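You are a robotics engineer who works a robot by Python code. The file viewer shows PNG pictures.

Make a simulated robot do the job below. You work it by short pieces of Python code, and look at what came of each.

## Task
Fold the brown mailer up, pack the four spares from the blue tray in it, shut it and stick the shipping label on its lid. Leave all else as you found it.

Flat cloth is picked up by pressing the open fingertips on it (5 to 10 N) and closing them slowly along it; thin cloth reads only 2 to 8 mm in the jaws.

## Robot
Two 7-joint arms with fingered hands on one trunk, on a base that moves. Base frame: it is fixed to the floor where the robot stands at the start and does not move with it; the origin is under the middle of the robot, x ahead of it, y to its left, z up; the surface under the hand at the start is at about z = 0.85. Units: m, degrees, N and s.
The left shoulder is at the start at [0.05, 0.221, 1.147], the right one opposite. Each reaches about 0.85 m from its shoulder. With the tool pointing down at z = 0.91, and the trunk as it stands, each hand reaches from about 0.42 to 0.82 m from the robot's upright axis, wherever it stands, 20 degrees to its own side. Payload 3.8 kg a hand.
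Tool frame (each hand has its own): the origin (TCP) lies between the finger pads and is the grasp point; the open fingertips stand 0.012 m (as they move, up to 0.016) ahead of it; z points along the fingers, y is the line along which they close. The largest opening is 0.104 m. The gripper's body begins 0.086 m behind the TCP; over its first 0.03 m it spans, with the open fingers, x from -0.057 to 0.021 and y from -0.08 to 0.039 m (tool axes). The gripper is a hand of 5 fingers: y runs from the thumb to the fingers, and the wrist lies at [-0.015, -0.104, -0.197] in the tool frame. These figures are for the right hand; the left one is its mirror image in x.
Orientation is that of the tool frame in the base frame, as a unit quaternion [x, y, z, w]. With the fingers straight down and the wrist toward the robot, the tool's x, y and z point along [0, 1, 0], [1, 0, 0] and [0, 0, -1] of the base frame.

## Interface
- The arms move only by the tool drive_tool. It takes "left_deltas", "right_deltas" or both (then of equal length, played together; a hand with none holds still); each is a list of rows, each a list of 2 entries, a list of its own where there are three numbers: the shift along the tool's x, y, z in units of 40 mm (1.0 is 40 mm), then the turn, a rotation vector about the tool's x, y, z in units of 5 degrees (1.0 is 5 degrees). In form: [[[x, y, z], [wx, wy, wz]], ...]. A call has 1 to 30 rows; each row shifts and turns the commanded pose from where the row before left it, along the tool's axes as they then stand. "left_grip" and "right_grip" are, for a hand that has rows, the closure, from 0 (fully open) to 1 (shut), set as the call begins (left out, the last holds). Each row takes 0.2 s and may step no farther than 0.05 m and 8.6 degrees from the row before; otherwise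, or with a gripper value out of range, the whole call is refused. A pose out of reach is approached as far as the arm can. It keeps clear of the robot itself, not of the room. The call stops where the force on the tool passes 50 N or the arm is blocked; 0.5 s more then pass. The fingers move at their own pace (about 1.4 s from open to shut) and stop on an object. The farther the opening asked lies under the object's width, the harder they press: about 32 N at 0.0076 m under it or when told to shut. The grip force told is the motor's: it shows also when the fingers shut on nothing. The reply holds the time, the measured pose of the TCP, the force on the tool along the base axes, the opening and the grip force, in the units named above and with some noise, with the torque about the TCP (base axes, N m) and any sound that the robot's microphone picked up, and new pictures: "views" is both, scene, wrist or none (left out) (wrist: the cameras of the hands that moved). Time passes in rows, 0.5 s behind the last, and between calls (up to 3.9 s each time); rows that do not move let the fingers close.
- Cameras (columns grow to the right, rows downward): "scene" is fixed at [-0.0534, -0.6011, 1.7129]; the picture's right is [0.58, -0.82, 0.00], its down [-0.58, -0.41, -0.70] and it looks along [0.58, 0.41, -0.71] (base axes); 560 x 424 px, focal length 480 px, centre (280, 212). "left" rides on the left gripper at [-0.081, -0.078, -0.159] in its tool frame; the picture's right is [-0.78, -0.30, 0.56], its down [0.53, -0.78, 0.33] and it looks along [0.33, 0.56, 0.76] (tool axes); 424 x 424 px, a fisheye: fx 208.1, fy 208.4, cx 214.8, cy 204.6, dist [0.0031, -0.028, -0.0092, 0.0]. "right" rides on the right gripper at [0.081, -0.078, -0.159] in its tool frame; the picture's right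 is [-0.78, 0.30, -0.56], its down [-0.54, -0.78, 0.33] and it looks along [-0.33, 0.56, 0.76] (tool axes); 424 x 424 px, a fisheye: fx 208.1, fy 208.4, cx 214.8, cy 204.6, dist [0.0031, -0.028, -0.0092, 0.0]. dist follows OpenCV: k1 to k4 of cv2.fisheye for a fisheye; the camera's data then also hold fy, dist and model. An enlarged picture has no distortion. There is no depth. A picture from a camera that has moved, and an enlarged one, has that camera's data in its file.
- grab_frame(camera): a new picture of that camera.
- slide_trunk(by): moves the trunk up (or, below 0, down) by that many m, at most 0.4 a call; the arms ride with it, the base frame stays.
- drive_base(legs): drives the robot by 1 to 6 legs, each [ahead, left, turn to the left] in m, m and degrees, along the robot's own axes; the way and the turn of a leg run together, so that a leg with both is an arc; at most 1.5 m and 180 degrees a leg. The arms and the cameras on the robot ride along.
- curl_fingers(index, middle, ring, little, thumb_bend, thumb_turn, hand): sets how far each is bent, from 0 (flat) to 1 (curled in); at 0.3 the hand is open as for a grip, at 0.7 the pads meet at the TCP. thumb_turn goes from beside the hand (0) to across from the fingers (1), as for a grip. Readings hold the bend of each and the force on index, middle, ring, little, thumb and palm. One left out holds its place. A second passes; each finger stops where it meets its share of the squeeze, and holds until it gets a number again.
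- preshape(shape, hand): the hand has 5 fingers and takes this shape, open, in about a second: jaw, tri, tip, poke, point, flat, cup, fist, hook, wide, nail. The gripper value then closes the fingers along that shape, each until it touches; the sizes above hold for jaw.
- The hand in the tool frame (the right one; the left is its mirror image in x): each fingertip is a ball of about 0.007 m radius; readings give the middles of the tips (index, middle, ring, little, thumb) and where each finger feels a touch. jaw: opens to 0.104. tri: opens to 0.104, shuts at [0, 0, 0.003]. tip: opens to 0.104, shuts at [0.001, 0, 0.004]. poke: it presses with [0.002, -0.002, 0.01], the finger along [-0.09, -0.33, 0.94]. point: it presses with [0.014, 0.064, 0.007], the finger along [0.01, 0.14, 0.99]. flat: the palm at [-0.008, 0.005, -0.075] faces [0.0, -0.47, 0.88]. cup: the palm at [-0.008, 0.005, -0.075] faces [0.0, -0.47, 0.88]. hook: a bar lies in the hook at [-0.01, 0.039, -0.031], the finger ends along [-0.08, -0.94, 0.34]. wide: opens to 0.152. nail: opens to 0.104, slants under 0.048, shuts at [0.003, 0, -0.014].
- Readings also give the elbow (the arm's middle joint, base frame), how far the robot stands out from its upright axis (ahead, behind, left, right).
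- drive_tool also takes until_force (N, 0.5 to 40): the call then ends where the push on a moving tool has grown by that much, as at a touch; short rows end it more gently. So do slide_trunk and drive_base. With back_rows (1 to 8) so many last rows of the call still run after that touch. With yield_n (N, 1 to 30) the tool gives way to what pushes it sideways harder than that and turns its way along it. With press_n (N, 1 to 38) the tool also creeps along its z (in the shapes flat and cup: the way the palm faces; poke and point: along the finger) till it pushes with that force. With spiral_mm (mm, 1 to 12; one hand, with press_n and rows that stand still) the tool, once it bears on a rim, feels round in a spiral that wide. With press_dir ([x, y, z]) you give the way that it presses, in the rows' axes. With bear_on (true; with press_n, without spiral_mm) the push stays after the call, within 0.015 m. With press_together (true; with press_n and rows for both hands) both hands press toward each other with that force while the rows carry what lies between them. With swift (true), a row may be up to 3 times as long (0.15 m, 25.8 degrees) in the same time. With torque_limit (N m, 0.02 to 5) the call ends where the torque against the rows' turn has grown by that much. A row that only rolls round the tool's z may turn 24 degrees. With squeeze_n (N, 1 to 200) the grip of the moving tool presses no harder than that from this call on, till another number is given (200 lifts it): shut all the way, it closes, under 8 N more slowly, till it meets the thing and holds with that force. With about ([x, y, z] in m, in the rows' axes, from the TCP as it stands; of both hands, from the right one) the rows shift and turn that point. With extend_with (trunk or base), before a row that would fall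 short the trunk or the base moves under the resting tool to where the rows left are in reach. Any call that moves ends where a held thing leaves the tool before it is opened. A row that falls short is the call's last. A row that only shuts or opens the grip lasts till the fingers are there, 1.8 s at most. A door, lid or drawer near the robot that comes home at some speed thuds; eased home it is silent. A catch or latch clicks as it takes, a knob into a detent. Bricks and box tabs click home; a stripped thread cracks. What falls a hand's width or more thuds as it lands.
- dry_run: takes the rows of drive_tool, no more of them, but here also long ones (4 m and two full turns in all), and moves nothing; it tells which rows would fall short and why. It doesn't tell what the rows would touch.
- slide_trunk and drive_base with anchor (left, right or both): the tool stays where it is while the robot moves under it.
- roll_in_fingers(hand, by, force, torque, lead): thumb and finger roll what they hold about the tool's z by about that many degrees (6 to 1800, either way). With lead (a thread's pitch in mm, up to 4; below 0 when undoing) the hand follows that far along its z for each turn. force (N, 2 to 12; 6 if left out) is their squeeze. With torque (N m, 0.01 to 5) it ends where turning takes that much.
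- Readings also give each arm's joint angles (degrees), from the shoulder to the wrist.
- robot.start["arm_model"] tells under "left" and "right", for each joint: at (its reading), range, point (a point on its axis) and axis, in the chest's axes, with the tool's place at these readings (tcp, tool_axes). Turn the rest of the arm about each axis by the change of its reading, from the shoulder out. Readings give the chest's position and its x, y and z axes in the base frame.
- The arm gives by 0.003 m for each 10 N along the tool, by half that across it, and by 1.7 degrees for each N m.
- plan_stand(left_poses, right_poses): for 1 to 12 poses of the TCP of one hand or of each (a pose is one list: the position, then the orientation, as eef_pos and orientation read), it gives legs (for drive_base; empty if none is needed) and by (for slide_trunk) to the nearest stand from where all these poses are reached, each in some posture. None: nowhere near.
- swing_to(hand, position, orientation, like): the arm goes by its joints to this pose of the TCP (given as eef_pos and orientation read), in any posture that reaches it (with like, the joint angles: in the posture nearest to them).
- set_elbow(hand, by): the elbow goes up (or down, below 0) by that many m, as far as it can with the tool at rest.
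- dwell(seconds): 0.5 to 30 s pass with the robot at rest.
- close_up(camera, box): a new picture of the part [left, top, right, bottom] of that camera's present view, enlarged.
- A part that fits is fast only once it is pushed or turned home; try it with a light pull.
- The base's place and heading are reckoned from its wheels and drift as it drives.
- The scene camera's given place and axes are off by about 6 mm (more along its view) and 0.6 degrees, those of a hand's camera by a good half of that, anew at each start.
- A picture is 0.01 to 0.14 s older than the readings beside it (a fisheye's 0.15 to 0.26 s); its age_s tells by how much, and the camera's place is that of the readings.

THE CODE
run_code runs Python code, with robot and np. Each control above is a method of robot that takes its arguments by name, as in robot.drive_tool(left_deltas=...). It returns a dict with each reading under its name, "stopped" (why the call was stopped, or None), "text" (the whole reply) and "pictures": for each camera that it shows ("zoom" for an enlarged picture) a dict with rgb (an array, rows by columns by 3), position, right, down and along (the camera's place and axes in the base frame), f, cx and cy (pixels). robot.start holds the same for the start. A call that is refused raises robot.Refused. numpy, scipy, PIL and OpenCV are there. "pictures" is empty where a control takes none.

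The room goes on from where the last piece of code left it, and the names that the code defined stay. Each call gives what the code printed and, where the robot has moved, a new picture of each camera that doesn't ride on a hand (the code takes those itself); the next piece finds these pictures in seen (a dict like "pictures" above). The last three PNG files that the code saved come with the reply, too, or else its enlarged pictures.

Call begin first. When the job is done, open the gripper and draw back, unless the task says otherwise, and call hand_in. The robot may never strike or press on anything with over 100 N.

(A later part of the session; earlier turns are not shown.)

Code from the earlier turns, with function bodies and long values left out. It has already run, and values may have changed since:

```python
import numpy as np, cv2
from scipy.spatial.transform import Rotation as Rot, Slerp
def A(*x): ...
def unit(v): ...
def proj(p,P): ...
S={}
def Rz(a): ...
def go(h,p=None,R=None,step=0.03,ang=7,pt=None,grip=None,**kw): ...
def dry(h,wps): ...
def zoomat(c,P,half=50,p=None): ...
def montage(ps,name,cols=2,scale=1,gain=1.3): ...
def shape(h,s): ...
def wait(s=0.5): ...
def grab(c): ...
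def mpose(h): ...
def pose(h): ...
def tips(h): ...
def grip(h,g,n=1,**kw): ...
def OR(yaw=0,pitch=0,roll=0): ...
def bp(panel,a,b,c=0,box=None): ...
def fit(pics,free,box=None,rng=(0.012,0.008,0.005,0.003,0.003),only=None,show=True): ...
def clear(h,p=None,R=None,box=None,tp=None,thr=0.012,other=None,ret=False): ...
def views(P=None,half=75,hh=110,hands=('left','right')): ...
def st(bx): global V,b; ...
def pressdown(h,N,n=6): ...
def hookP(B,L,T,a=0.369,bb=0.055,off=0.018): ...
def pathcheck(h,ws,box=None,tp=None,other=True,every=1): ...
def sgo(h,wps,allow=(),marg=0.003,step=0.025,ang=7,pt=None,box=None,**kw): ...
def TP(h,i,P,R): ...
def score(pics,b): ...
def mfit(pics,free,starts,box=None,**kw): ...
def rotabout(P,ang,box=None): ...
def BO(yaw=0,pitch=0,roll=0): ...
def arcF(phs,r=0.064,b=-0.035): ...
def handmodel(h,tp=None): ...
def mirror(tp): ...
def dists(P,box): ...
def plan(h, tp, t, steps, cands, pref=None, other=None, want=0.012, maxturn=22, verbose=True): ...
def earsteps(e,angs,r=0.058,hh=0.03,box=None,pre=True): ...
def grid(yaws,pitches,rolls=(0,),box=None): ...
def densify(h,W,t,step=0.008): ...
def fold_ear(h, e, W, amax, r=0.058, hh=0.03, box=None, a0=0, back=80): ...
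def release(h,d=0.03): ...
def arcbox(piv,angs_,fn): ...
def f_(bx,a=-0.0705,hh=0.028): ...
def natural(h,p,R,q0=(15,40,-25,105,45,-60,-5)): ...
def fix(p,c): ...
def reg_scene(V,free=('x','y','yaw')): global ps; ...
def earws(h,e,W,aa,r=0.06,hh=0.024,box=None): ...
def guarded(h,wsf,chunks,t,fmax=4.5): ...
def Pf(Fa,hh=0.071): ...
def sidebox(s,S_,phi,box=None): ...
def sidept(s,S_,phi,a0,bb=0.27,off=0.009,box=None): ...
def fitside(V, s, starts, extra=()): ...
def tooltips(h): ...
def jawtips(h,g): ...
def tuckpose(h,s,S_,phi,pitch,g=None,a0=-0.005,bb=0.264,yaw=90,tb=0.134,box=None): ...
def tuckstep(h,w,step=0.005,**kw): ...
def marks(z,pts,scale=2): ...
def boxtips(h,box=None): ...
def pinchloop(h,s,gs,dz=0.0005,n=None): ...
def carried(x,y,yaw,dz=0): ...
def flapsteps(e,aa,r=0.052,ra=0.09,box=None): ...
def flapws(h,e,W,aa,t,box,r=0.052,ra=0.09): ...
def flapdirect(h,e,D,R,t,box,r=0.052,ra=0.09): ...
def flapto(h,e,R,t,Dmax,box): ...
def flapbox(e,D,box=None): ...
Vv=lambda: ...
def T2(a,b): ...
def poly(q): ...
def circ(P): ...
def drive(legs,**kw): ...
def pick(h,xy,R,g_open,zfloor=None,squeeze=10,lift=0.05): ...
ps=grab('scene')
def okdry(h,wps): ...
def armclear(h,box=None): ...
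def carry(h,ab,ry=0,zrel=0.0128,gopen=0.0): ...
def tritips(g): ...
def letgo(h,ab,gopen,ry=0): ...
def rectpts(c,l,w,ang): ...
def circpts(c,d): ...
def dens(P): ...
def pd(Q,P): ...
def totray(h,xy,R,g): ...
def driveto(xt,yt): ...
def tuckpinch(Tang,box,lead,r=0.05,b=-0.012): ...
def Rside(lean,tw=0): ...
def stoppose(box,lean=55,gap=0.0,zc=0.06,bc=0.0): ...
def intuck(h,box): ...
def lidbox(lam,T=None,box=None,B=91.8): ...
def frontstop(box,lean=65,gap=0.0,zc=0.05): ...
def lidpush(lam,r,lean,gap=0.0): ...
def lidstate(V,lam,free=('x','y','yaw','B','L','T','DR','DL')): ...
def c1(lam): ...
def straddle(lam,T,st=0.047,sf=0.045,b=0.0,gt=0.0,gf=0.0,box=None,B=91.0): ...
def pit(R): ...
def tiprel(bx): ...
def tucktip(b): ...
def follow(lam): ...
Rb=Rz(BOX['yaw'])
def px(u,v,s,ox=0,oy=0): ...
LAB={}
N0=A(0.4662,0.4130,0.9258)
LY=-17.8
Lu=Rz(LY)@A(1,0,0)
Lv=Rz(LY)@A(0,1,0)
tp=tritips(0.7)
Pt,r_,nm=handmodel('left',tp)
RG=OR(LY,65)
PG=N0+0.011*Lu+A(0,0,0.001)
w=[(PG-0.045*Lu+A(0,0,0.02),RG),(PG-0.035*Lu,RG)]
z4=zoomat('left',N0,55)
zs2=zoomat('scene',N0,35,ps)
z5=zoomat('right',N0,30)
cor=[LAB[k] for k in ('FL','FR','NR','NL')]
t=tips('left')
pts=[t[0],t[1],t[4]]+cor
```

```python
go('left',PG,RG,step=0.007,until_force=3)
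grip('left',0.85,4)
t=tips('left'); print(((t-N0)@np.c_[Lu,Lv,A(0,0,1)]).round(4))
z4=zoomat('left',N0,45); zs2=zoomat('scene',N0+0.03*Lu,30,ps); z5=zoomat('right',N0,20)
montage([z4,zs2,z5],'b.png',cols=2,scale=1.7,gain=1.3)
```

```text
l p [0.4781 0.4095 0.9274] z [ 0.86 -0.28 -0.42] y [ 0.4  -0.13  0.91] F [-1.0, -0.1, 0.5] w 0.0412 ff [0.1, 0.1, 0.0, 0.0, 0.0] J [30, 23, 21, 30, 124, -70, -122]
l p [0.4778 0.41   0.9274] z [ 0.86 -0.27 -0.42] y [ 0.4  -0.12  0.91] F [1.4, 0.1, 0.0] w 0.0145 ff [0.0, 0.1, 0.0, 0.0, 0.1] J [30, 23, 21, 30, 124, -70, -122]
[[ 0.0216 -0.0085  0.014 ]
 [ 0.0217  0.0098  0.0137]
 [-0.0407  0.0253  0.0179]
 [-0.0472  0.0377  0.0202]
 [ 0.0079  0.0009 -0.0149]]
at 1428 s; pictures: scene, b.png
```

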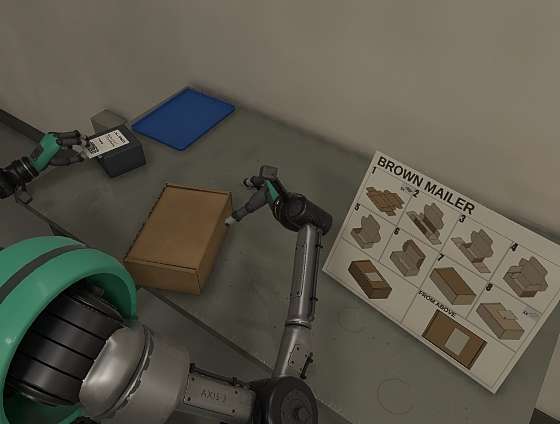

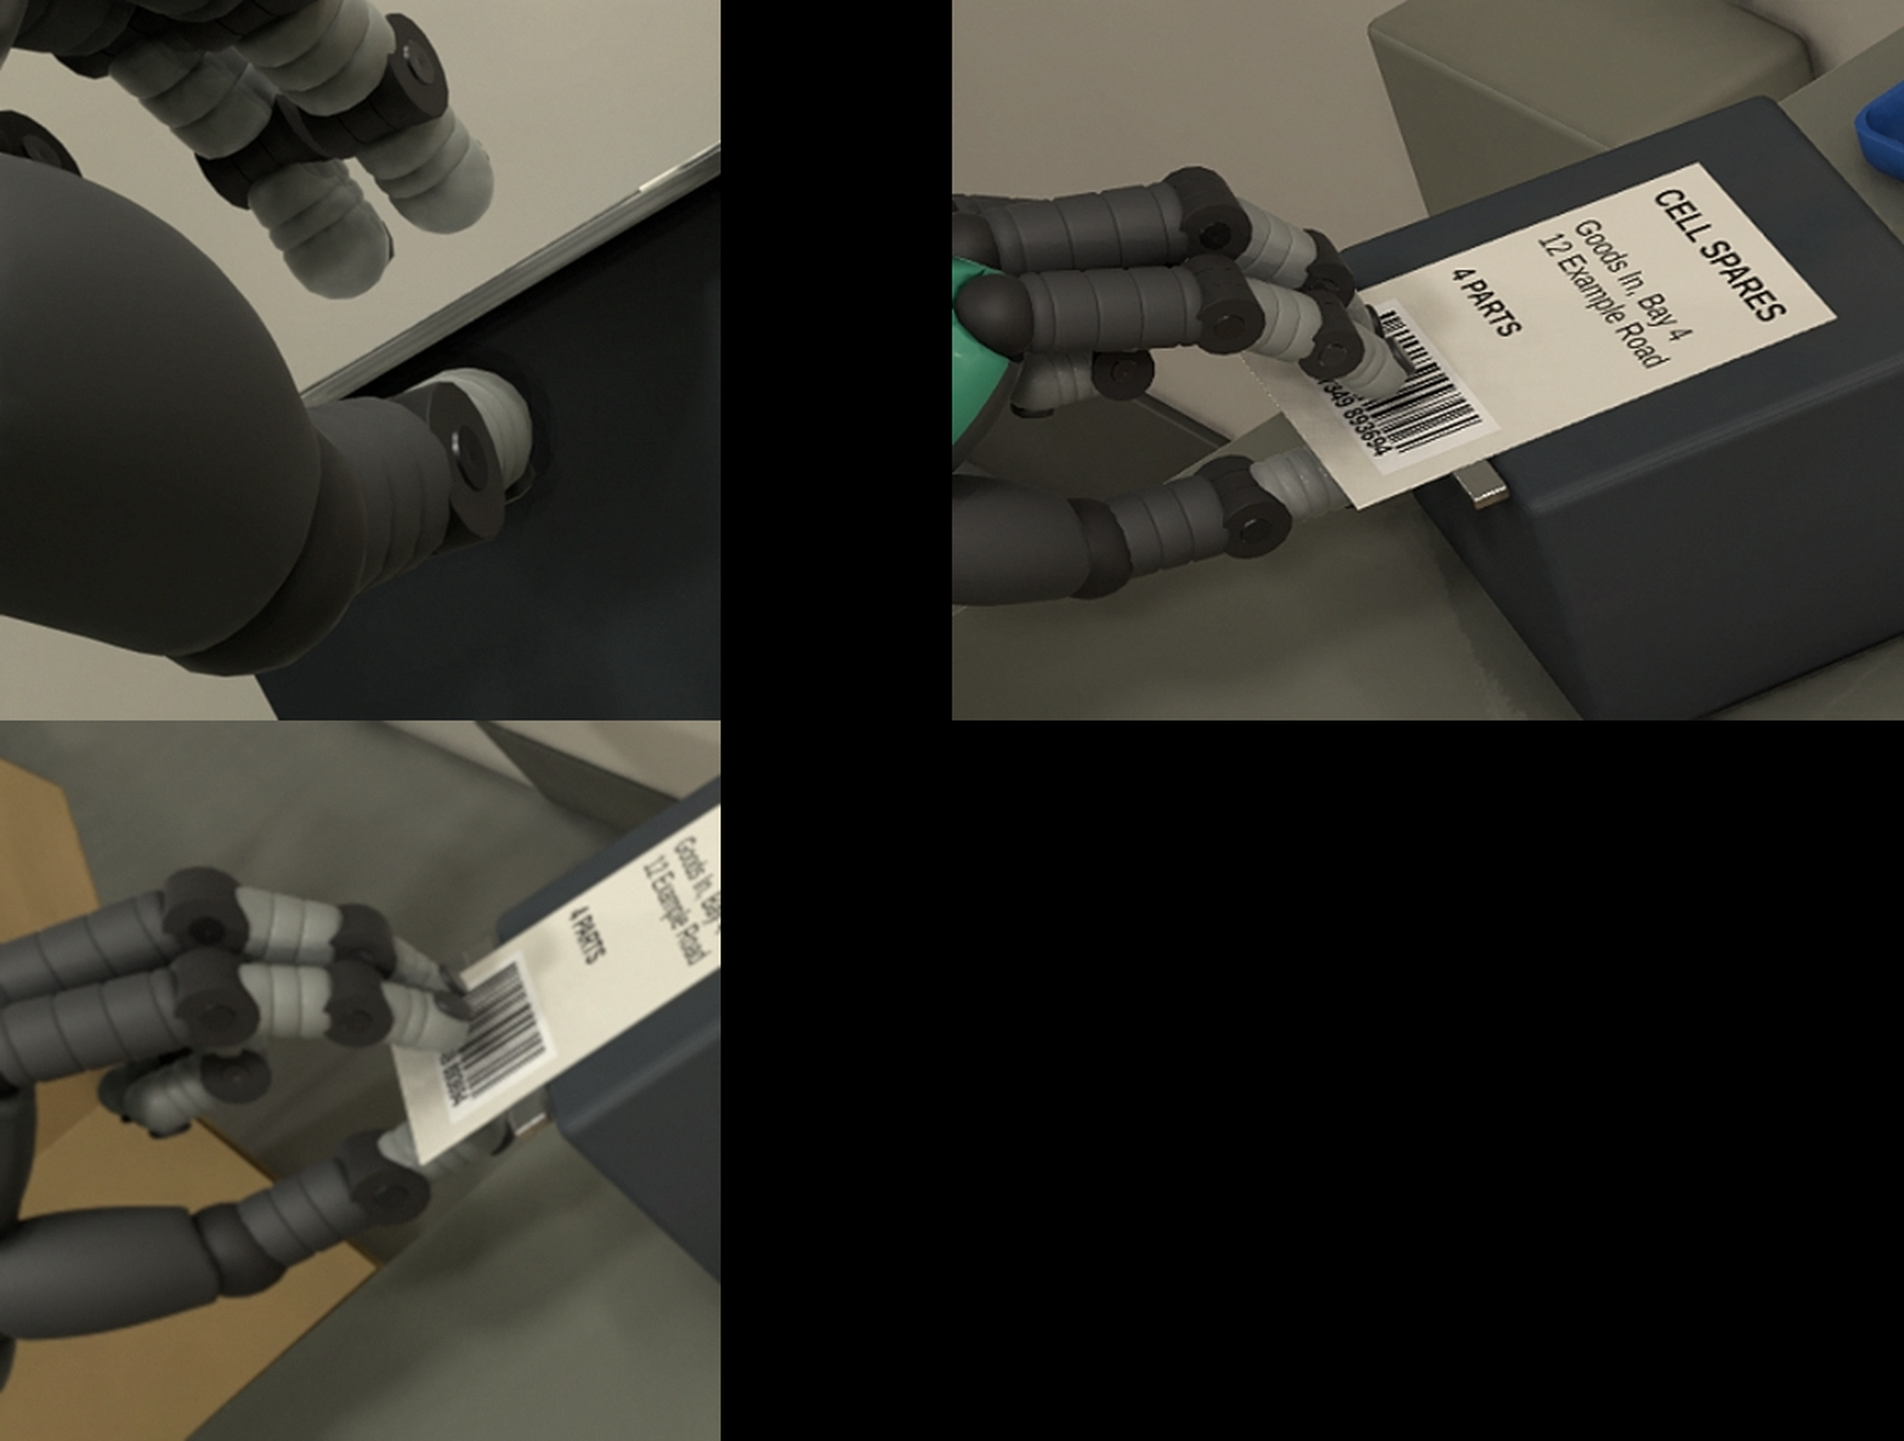

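```python
r=grip('left',1.0,6,squeeze_n=7)
print(r['text'][:900])
t=tips('left'); print(((t-N0)@np.c_[Lu,Lv,A(0,0,1)]).round(4))
z4=zoomat('left',N0,45); zs2=zoomat('scene',N0+0.03*Lu,30,ps); z5=zoomat('right',N0+0.03*Lu,25)
montage([z4,zs2,z5],'b.png',cols=2,scale=1.7,gain=1.3)
```

```text
l p [0.4776 0.4096 0.9273] z [ 0.86 -0.28 -0.42] y [ 0.4  -0.13  0.91] F [0.1, 0.0, 0.7] w 0.0001 ff [2.3, 4.3, 0.0, 0.0, 7.8] J [30, 23, 21, 30, 124, -70, -122]
time_s: 1430.3
left_eef_pos: [0.4776, 0.4096, 0.9273]
left_orientation: [0.68, 0.498, 0.317, 0.435]
left_force: [0.1, 0.0, 0.7]
left_mean force: [-0.17, -0.27, -0.01]
left_wrist_torque: [-0.02, -0.09, 0.0]
left_grip_width: 0.0001
left_grip_force: 7.0
left_shape: tri
left_bend: [0.7, 0.7, 1.0, 1.0, 0.7, 1.0]
left_finger forces: [2.3, 4.3, 0.0, 0.0, 7.8, 0.0]
left_fingertips: [[-0.0081, 0.0062, 0.0033], [0.009, 0.0068, 0.0036], [0.0246, -0.0076, -0.0634], [0.0354, -0.0078, -0.0691], [-0.0005, -0.0057, 0.0029]]
left_touch: [[-0.0075, 0.0017, 0.0066], [0.0083, 0.0034, 0.0075], -, -, [-0.0009, -0.0044, -0.0065]]
left_joint angles: [29.7, 23.3, 21.0, 29.8, 124.2, -69.9, -122.1]
left_elbow: [0.0635, 0.288, 1.0807]
right_eef_pos: [0.474, -0.1224, 1.0334]
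right_orientation: [0.506, 0.729, 0.262, -0.379]
right_force: [1.2, 0.9, -0.6]
right_mean force: [-0.05, -0.21, 0.2]
right_wrist_torque: [0.01,
[[ 0.0175 -0.0078  0.0058]
 [ 0.018   0.0093  0.0061]
 [-0.0489  0.0247  0.0212]
 [-0.0542  0.0355  0.0234]
 [ 0.0121 -0.0003 -0.0049]]
at 1430 s; pictures: scene, b.png
```

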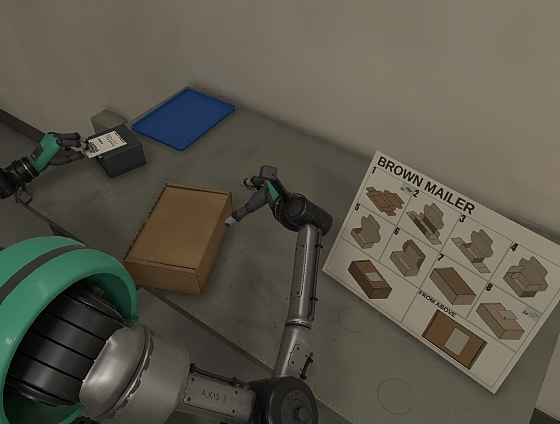

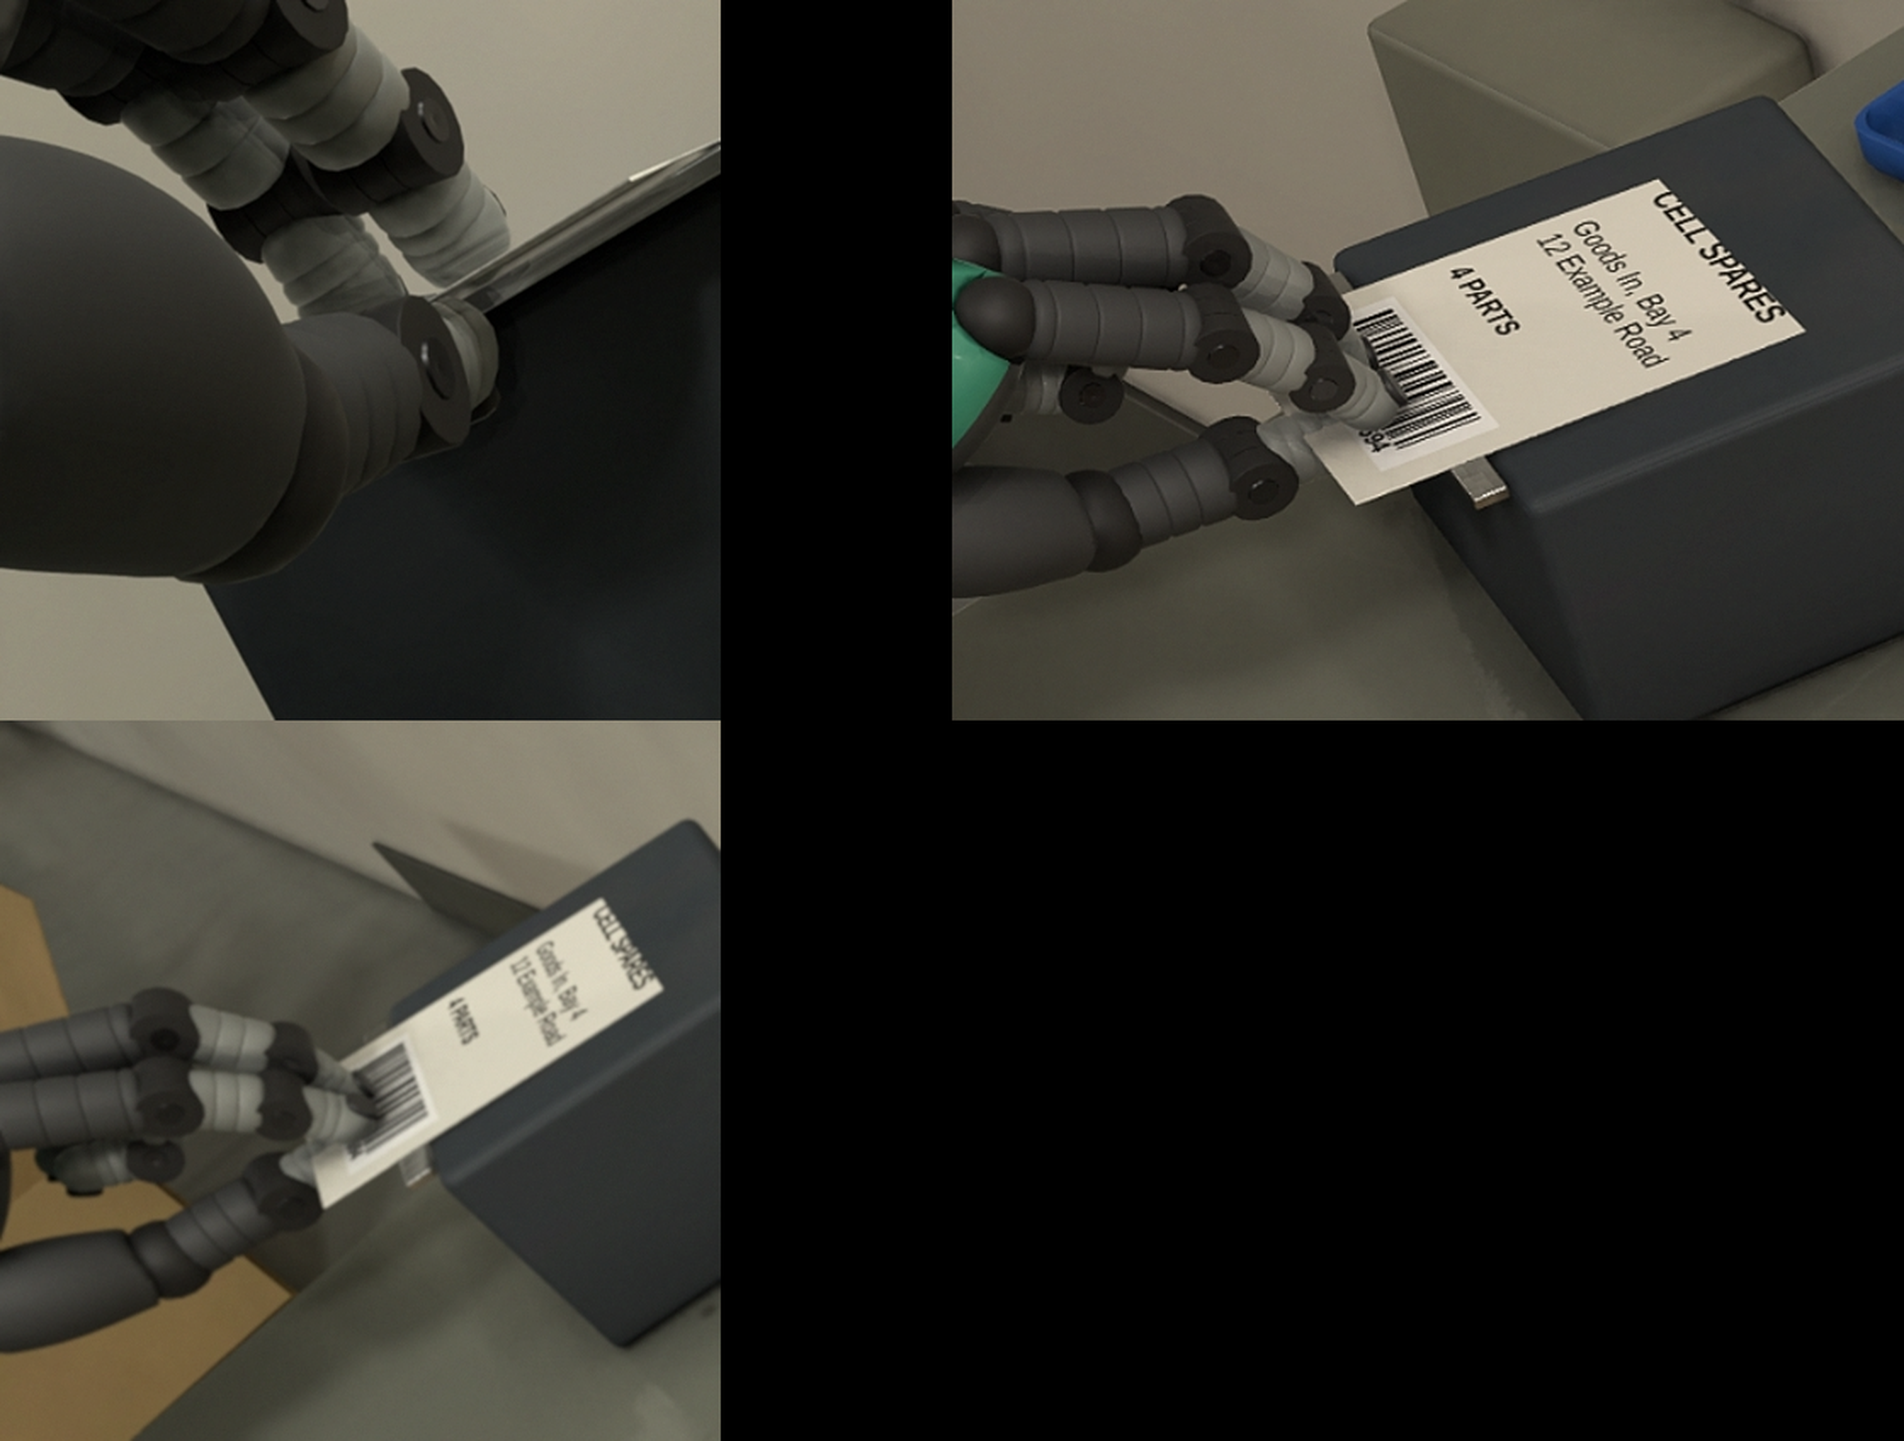

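```python
def labinfo():
    print('ff',S['left_finger forces'],'touch',S['left_touch'],'tips',[S['left_fingertips'][i] for i in (0,1,4)])
r=go('left',PG+A(0,0,0.015)-0.002*Lu,RG,step=0.003,until_force=5); print(r['stopped']); labinfo()
wait(0.5)
z4=zoomat('left',N0+A(0,0,0.01),45); zs2=zoomat('scene',N0+0.03*Lu,30,ps); z5=zoomat('right',N0+0.03*Lu,25)
montage([z4,zs2,z5],'b.png',cols=2,scale=1.7,gain=1.3)
```

```text
l p [0.475  0.41   0.9428] z [ 0.86 -0.28 -0.42] y [ 0.4  -0.13  0.91] F [0.3, -0.5, -0.3] w 0.0001 ff [3.1, 3.0, 0.0, 0.0, 5.9] J [26, 23, 21, 38, 124, -68, -118]
None
ff [3.1, 3.0, 0.0, 0.0, 5.9, 0.1] touch [[-0.0091, 0.0026, 0.0055], [0.0091, 0.0021, 0.0049], None, None, [0.0001, -0.0001, 0.001]] tips [[-0.0093, 0.0061, 0.0043], [0.009, 0.0068, 0.0036], [0.0006, -0.0045, 0.003]]
at 1432 s; pictures: scene, b.png
```

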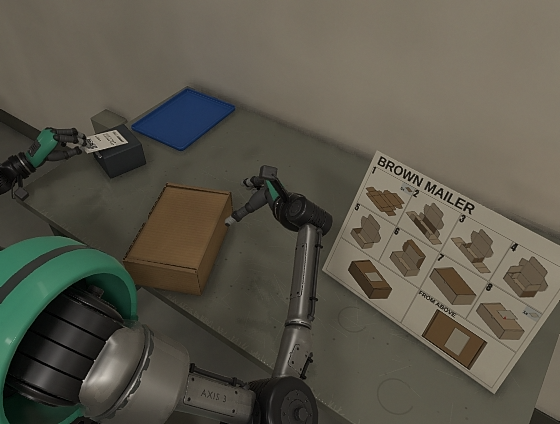

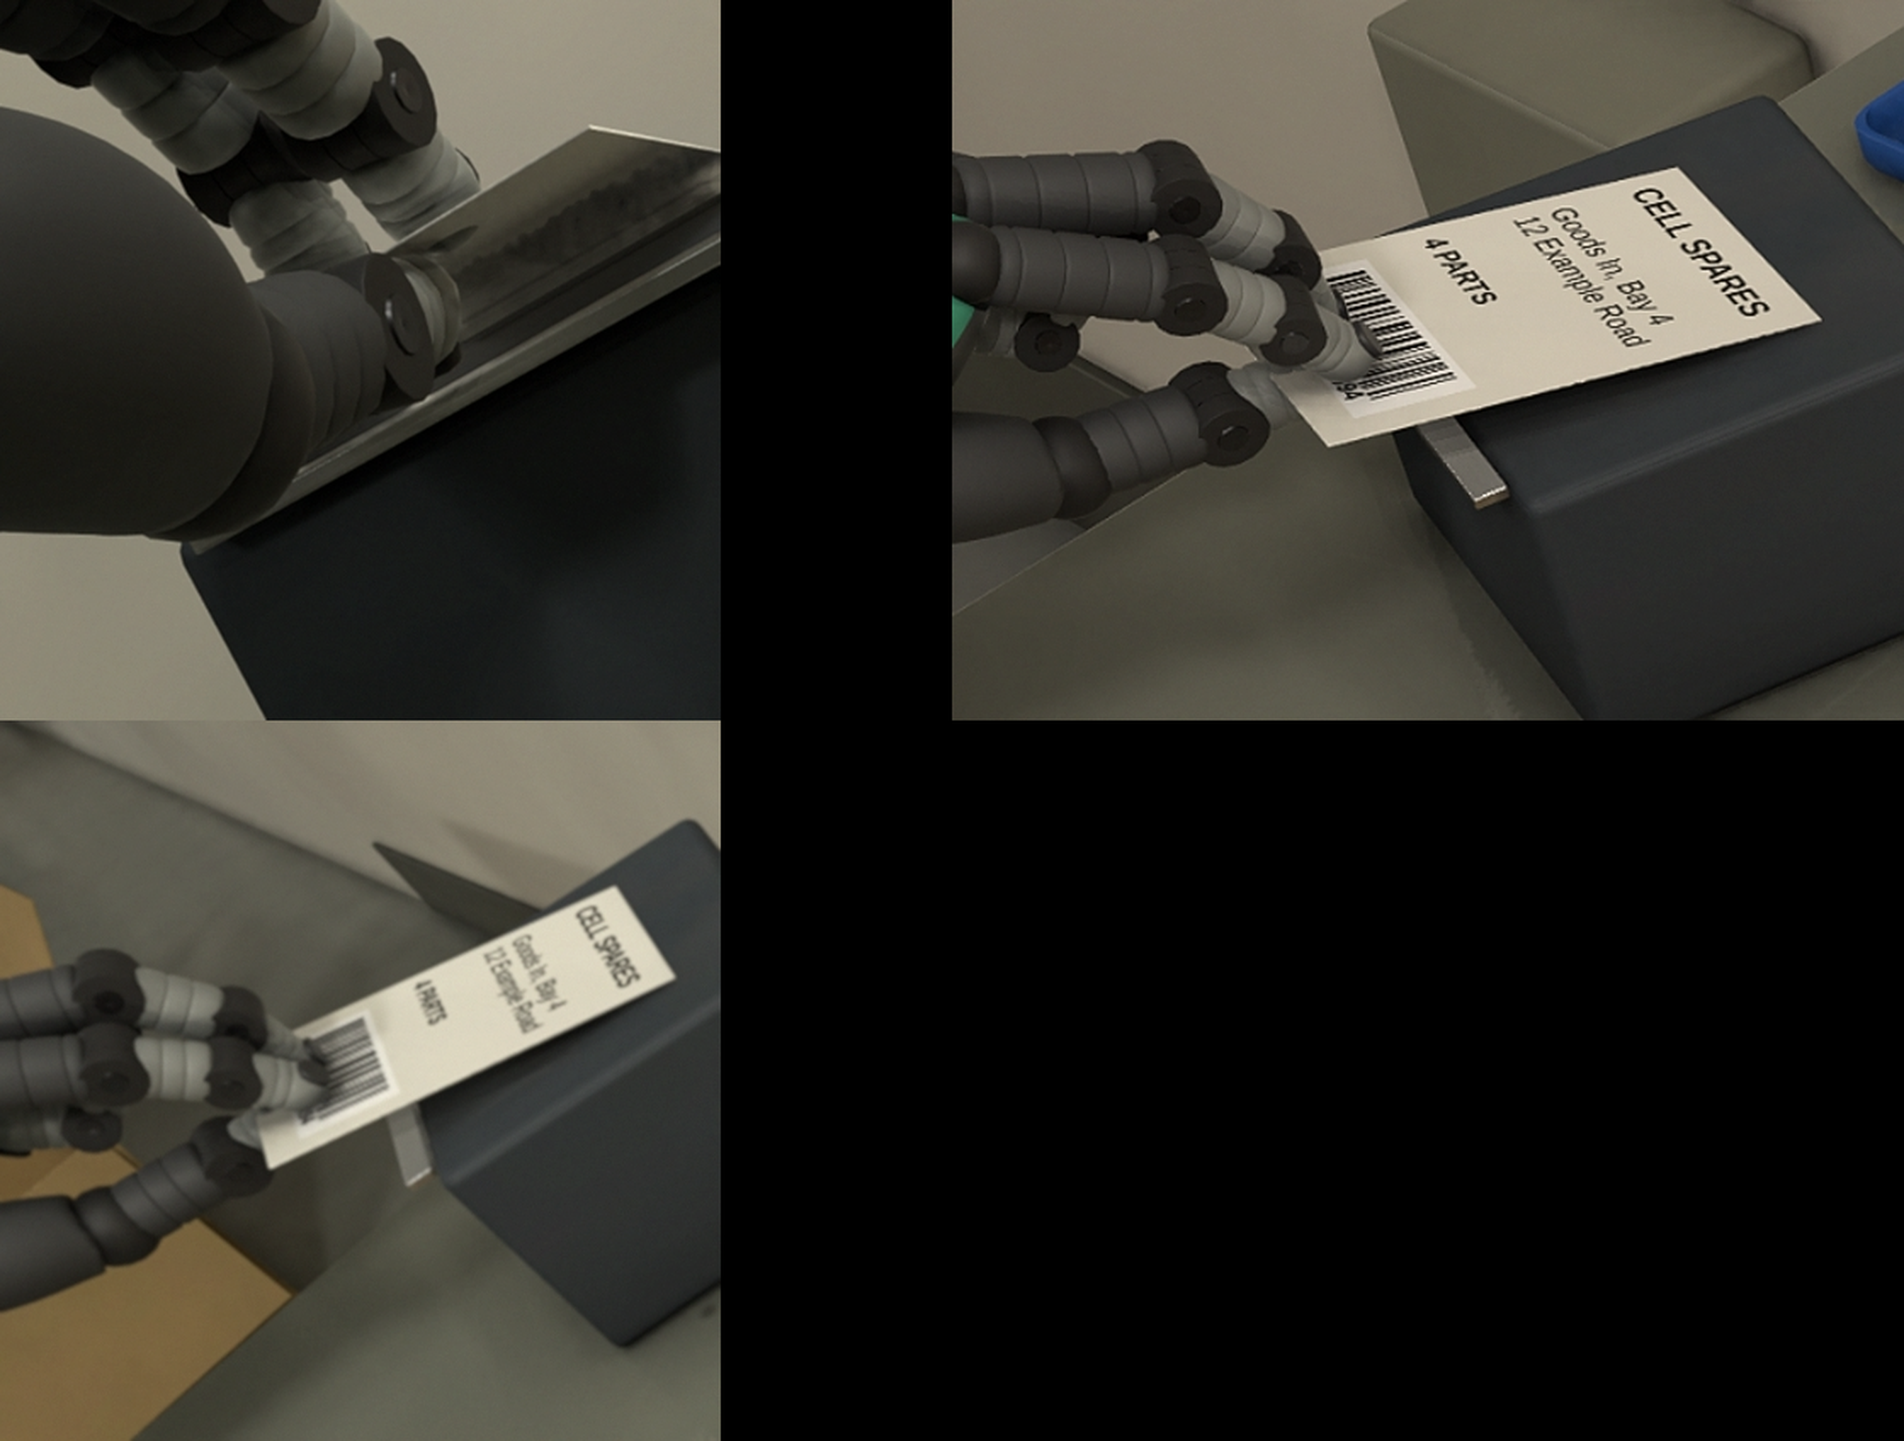

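```python
r=go('left',PG+A(0,0,0.04)-0.002*Lu,RG,step=0.004,until_force=5); print(r['stopped']); labinfo()
za=zoomat('scene',N0+0.03*Lu+A(0,0,0.02),30,ps)
r=go('left',PG+A(0,0,0.07)-0.002*Lu,RG,step=0.005,until_force=5); print(r['stopped']); labinfo()
wait(0.5)
z4=zoomat('left',N0+A(0,0,0.055)+0.05*Lu,70); zs2=zoomat('scene',N0+0.03*Lu+A(0,0,0.04),30,ps); z5=zoomat('right',N0+0.03*Lu+A(0,0,0.04),28)
montage([z4,zs2,z5,za],'b.png',cols=2,scale=1.7,gain=1.3)
```

```text
l p [0.4749 0.4098 0.967 ] z [ 0.86 -0.28 -0.42] y [ 0.4  -0.13  0.91] F [0.2, 0.3, 0.6] w 0.0001 ff [3.1, 2.7, 0.0, 0.0, 5.7] J [22, 24, 19, 48, 126, -63, -112]
None
ff [3.1, 2.7, 0.0, 0.0, 5.7, 0.0] touch [[-0.0083, 0.002, 0.0036], [0.0089, 0.0004, 0.0043], None, None, [-0.0006, 0.0014, 0.0026]] tips [[-0.0078, 0.0073, 0.0045], [0.0086, 0.0073, 0.0021], [0.0009, -0.0041, 0.0025]]
l p [0.4739 0.4093 0.9944] z [ 0.86 -0.28 -0.42] y [ 0.4  -0.13  0.91] F [-0.6, -0.4, -0.6] w 0.0001 ff [2.9, 2.9, 0.0, 0.1, 5.8] J [18, 24, 20, 57, 125, -59, -106]
None
ff [2.9, 2.9, 0.0, 0.1, 5.8, 0.0] touch [[-0.0086, 0.0015, 0.0041], [0.0094, 0.0009, 0.0029], None, None, [0.0007, 0.001, 0.0028]] tips [[-0.0078, 0.0073, 0.0045], [0.0086, 0.0073, 0.0021], [0.0009, -0.0041, 0.0025]]
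at 1436 s; pictures: scene, b.png
```

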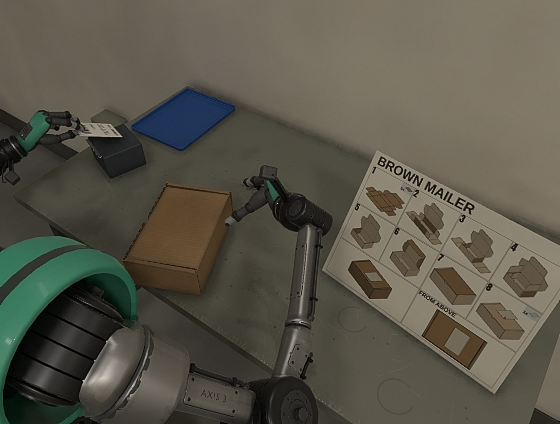

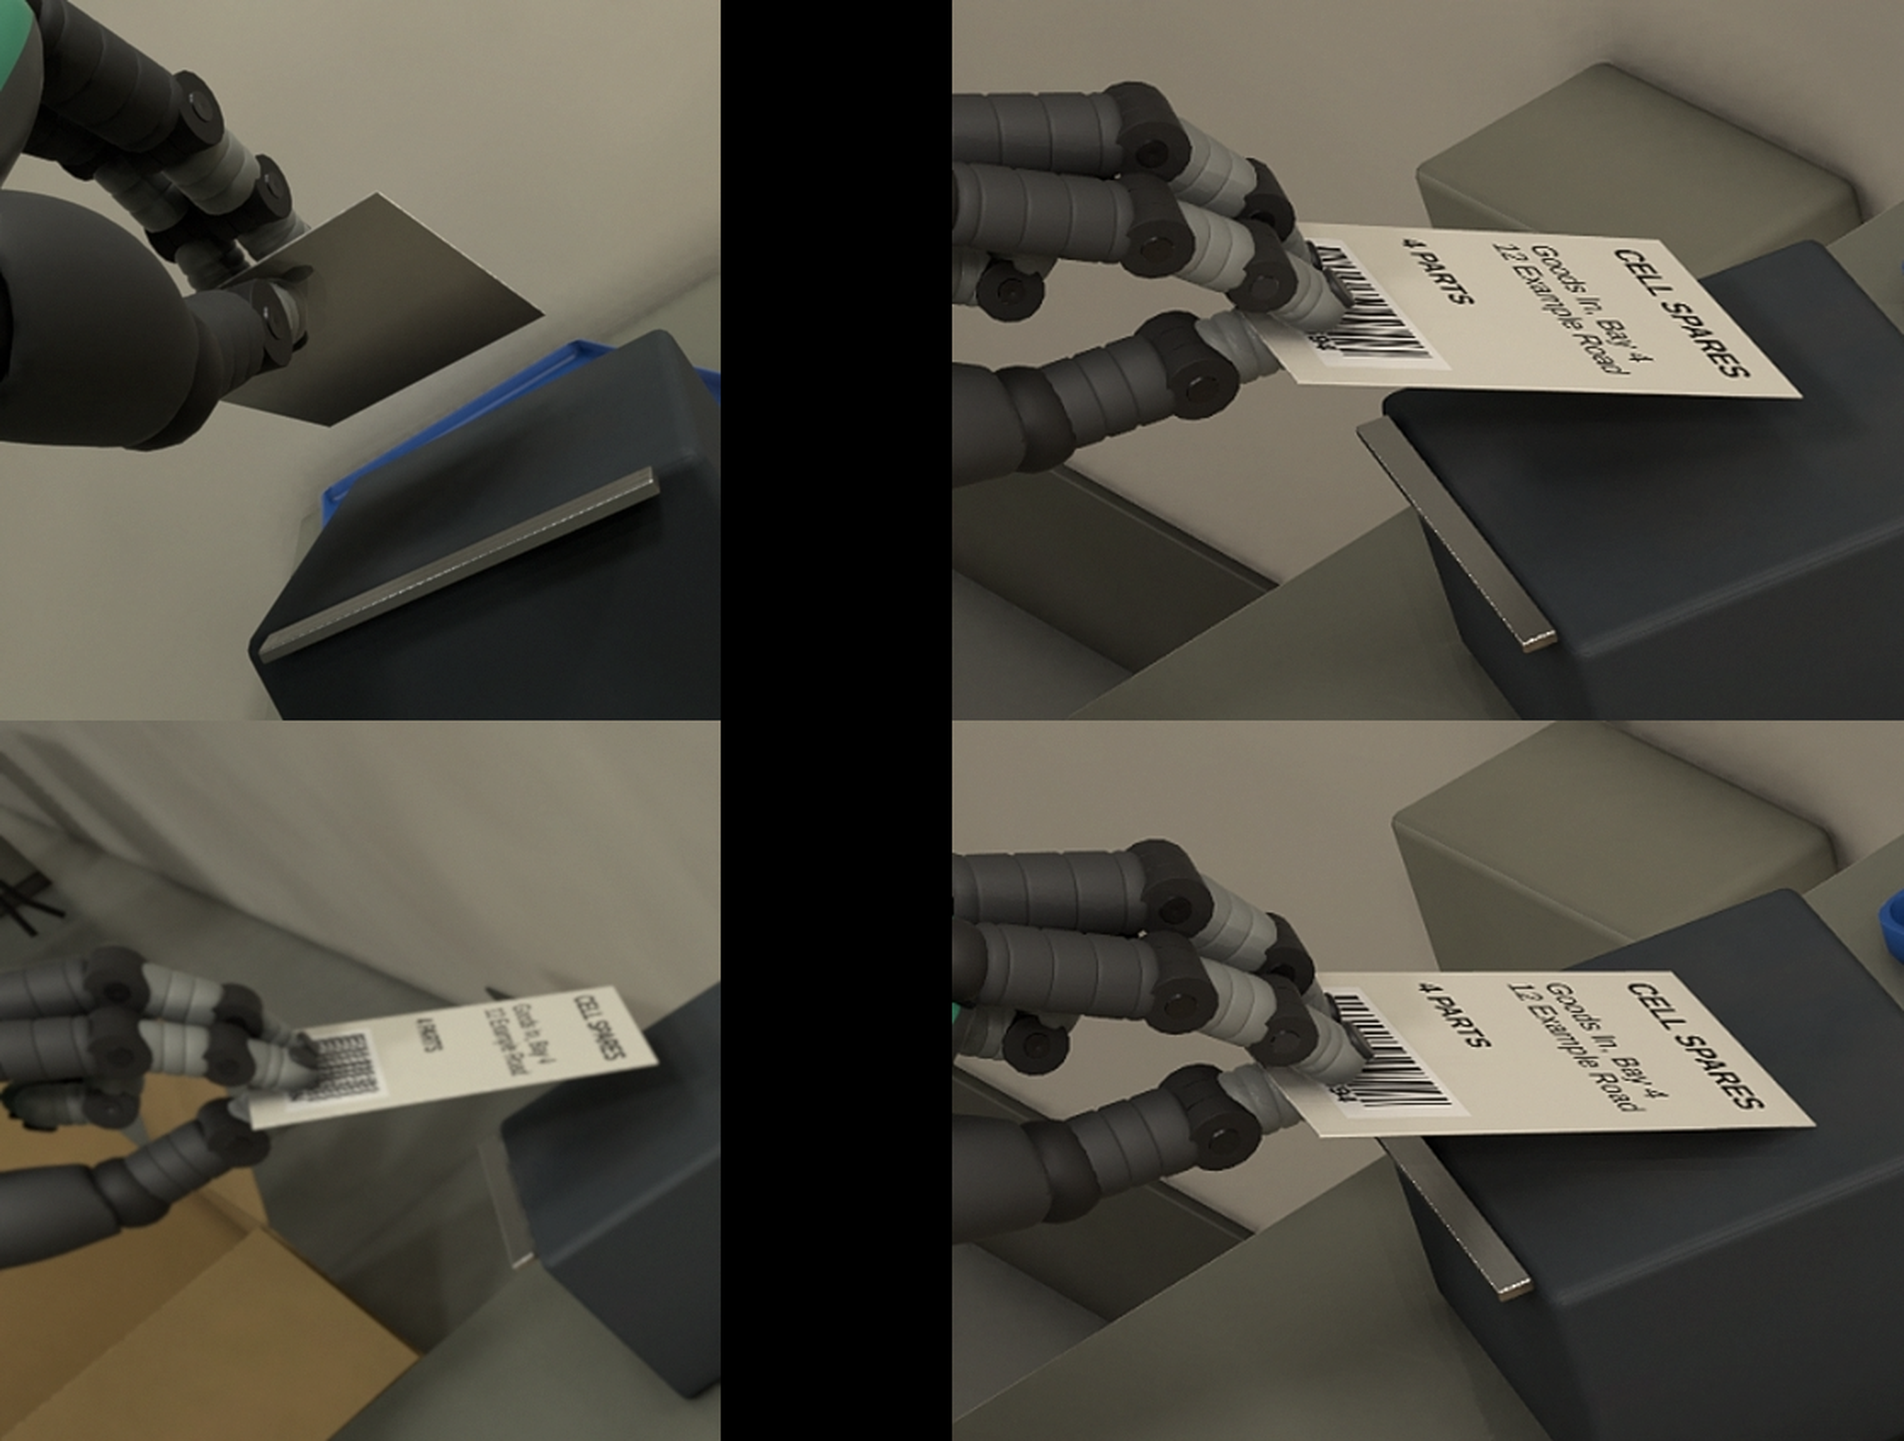

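```python
def lidpt(a,b,h=0.0,box=None):   # point on the lid's outer face
    return bp('L',0.161+(0.0795-a),b,-0.002-h,box)
print(lidpt(0.056,-0.02).round(4),lidpt(-0.056,-0.02).round(4), ((lidpt(0.056,-0.02)-bp('floor',0,0,0))@Rb).round(4))
tpc=tritips(1.0)
for p_ in (60,65,68,72):
    R=BO(0,p_); P=lidpt(0.0555,-0.02)-0.100*R[:,2]
    print(p_,P.round(3),clear('left',P,R,tp=tpc,thr=0.02))
RP=BO(0,68); PP=lidpt(0.0555,-0.02)-0.100*RP[:,2]
wc=[(pose('left')[0]+A(-0.01,-0.01,0.05),RG),(A(0.42,0.25,1.06),OR(-42,66)),(PP+A(0,0,0.07),RP)]
print(dry('left',wc+[(PP,RP),(PP+Rb@A(-0.08,0,0.0),RP)]))
fd=unit(A(-0.09,-0.33,0.94)); ptk=A(0.002,-0.002,0.01)
def pokeR(yaw):
    R=OR(yaw,19.3); v=R@fd; ax=np.cross(v,A(0,0,-1)); return Rot.from_rotvec(unit(ax)*np.arcsin(np.linalg.norm(ax))).as_matrix()@R
for yw in (23,35,50):
    R=pokeR(yw); P=lidpt(0.043,-0.02,0.005)-R@ptk
    print(yw,dry('right',[(P+A(0,0,0.08),R),(P,R)]).split('\n')[0],clear('right',P,R,other=(PP,RP,tpc),thr=0.02))
```

```text
[ 0.4229 -0.0487  0.9326] [0.3784 0.0541 0.931 ] [ 0.0547 -0.02    0.0801]
60 [0.388 0.031 0.983] 
65 [0.387 0.035 0.975] 
68 [0.386 0.037 0.97 ] L:th3 19,th2 19
72 [0.385 0.039 0.964] F:th2 11,th1 15,th3 17 | L:th3 11,th2 11,th1 18 | T:th2 13,th3 17,th1 18
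every row is in reach
left fingertips at the last pose, as now bent (base frame): [[0.35, 0.101, 0.975], [0.366, 0.109, 0.975], [0.353, 0.177, 0.99], [0.362, 0.187, 0.991], [0.356, 0.109, 0.965]]
23 every row is in reach L:th3 -8,th2 9
35 every row is in reach B:th3 15,th2 20 | L:th3 -8,th2 9
50 every row is in reach B:th3 0,th2 11 | L:th3 -8,th2 9 | other:idx2 47,idx3 47
at 1436 s; pictures: scene
```

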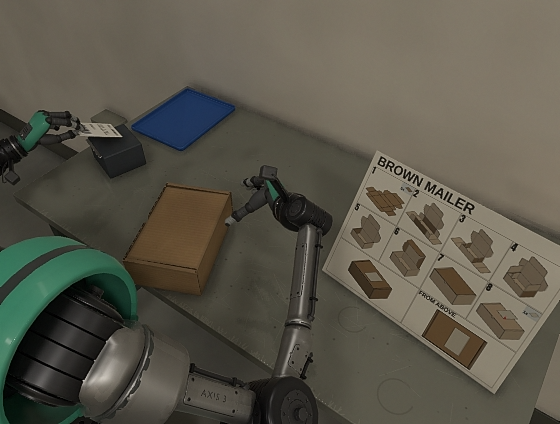

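```python
RK=pokeR(23)
wr=[(lidpt(0.13,-0.02,0.09)-RK@ptk,RK)]
okdry('right',wr); sgo('right',wr); shape('right','poke'); print(S['right_fingertips'],S['right_bend'])
r=sgo('left',wc,allow=('disp',),step=0.018,ang=4); print(r['stopped']); labinfo(); wait(0.6)
p,R=mpose('left'); Lm=p+0.045*R[:,2]
V=views(); b_=fit(V,('x','y','yaw','B','L','F'))
zs2=zoomat('scene',Lm,40,ps); z4=zoomat('left',Lm,70); z5=zoomat('right',Lm,75)
montage([z4,zs2,z5,V[2]],'b.png',cols=2,scale=1.7,gain=1.3)
```

```text
r p [ 0.4517 -0.1188  1.034 ] z [ 0.27  0.2  -0.94] y [0.88 0.33 0.33] F [-0.8, 0.6, 0.2] w 0.1028 ff [0.0, 0.1, 0.0, 0.0, 0.0] J [18, 43, -31, 127, 18, -62, 41]
[[0.0025, -0.0015, 0.0029], [-0.0092, -0.0036, -0.0424], [-0.0248, -0.0069, -0.0492], [-0.0372, -0.0086, -0.0555], [0.0145, 0.0025, -0.0364]] [0.71, 0.9, 0.91, 0.92, 1.0, 0.88]
l p [0.388  0.0334 1.0389] z [ 0.37 -0.85 -0.38] y [ 0.15 -0.35  0.92] F [0.1, 0.2, -0.9] w 0.0001 ff [2.5, 2.6, 0.0, 0.0, 5.2] J [8, 16, -8, 90, 121, -68, -91]
None
ff [2.5, 2.6, 0.0, 0.0, 5.2, 0.0] touch [[-0.0092, 0.0007, 0.0029], [0.0087, 0.001, 0.0028], None, None, [0.0001, -0.0004, 0.0035]] tips [[-0.0088, 0.0071, 0.0041], [0.0085, 0.0059, 0.0025], [0.0001, -0.0048, 0.0031]]
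fit {'x': 0.419, 'y': 0.0076, 'yaw': -66.2, 'B': 91.1, 'L': 89.3, 'F': 89.9} n 1678 med 0.79
at 1446 s; pictures: scene, b.png
```

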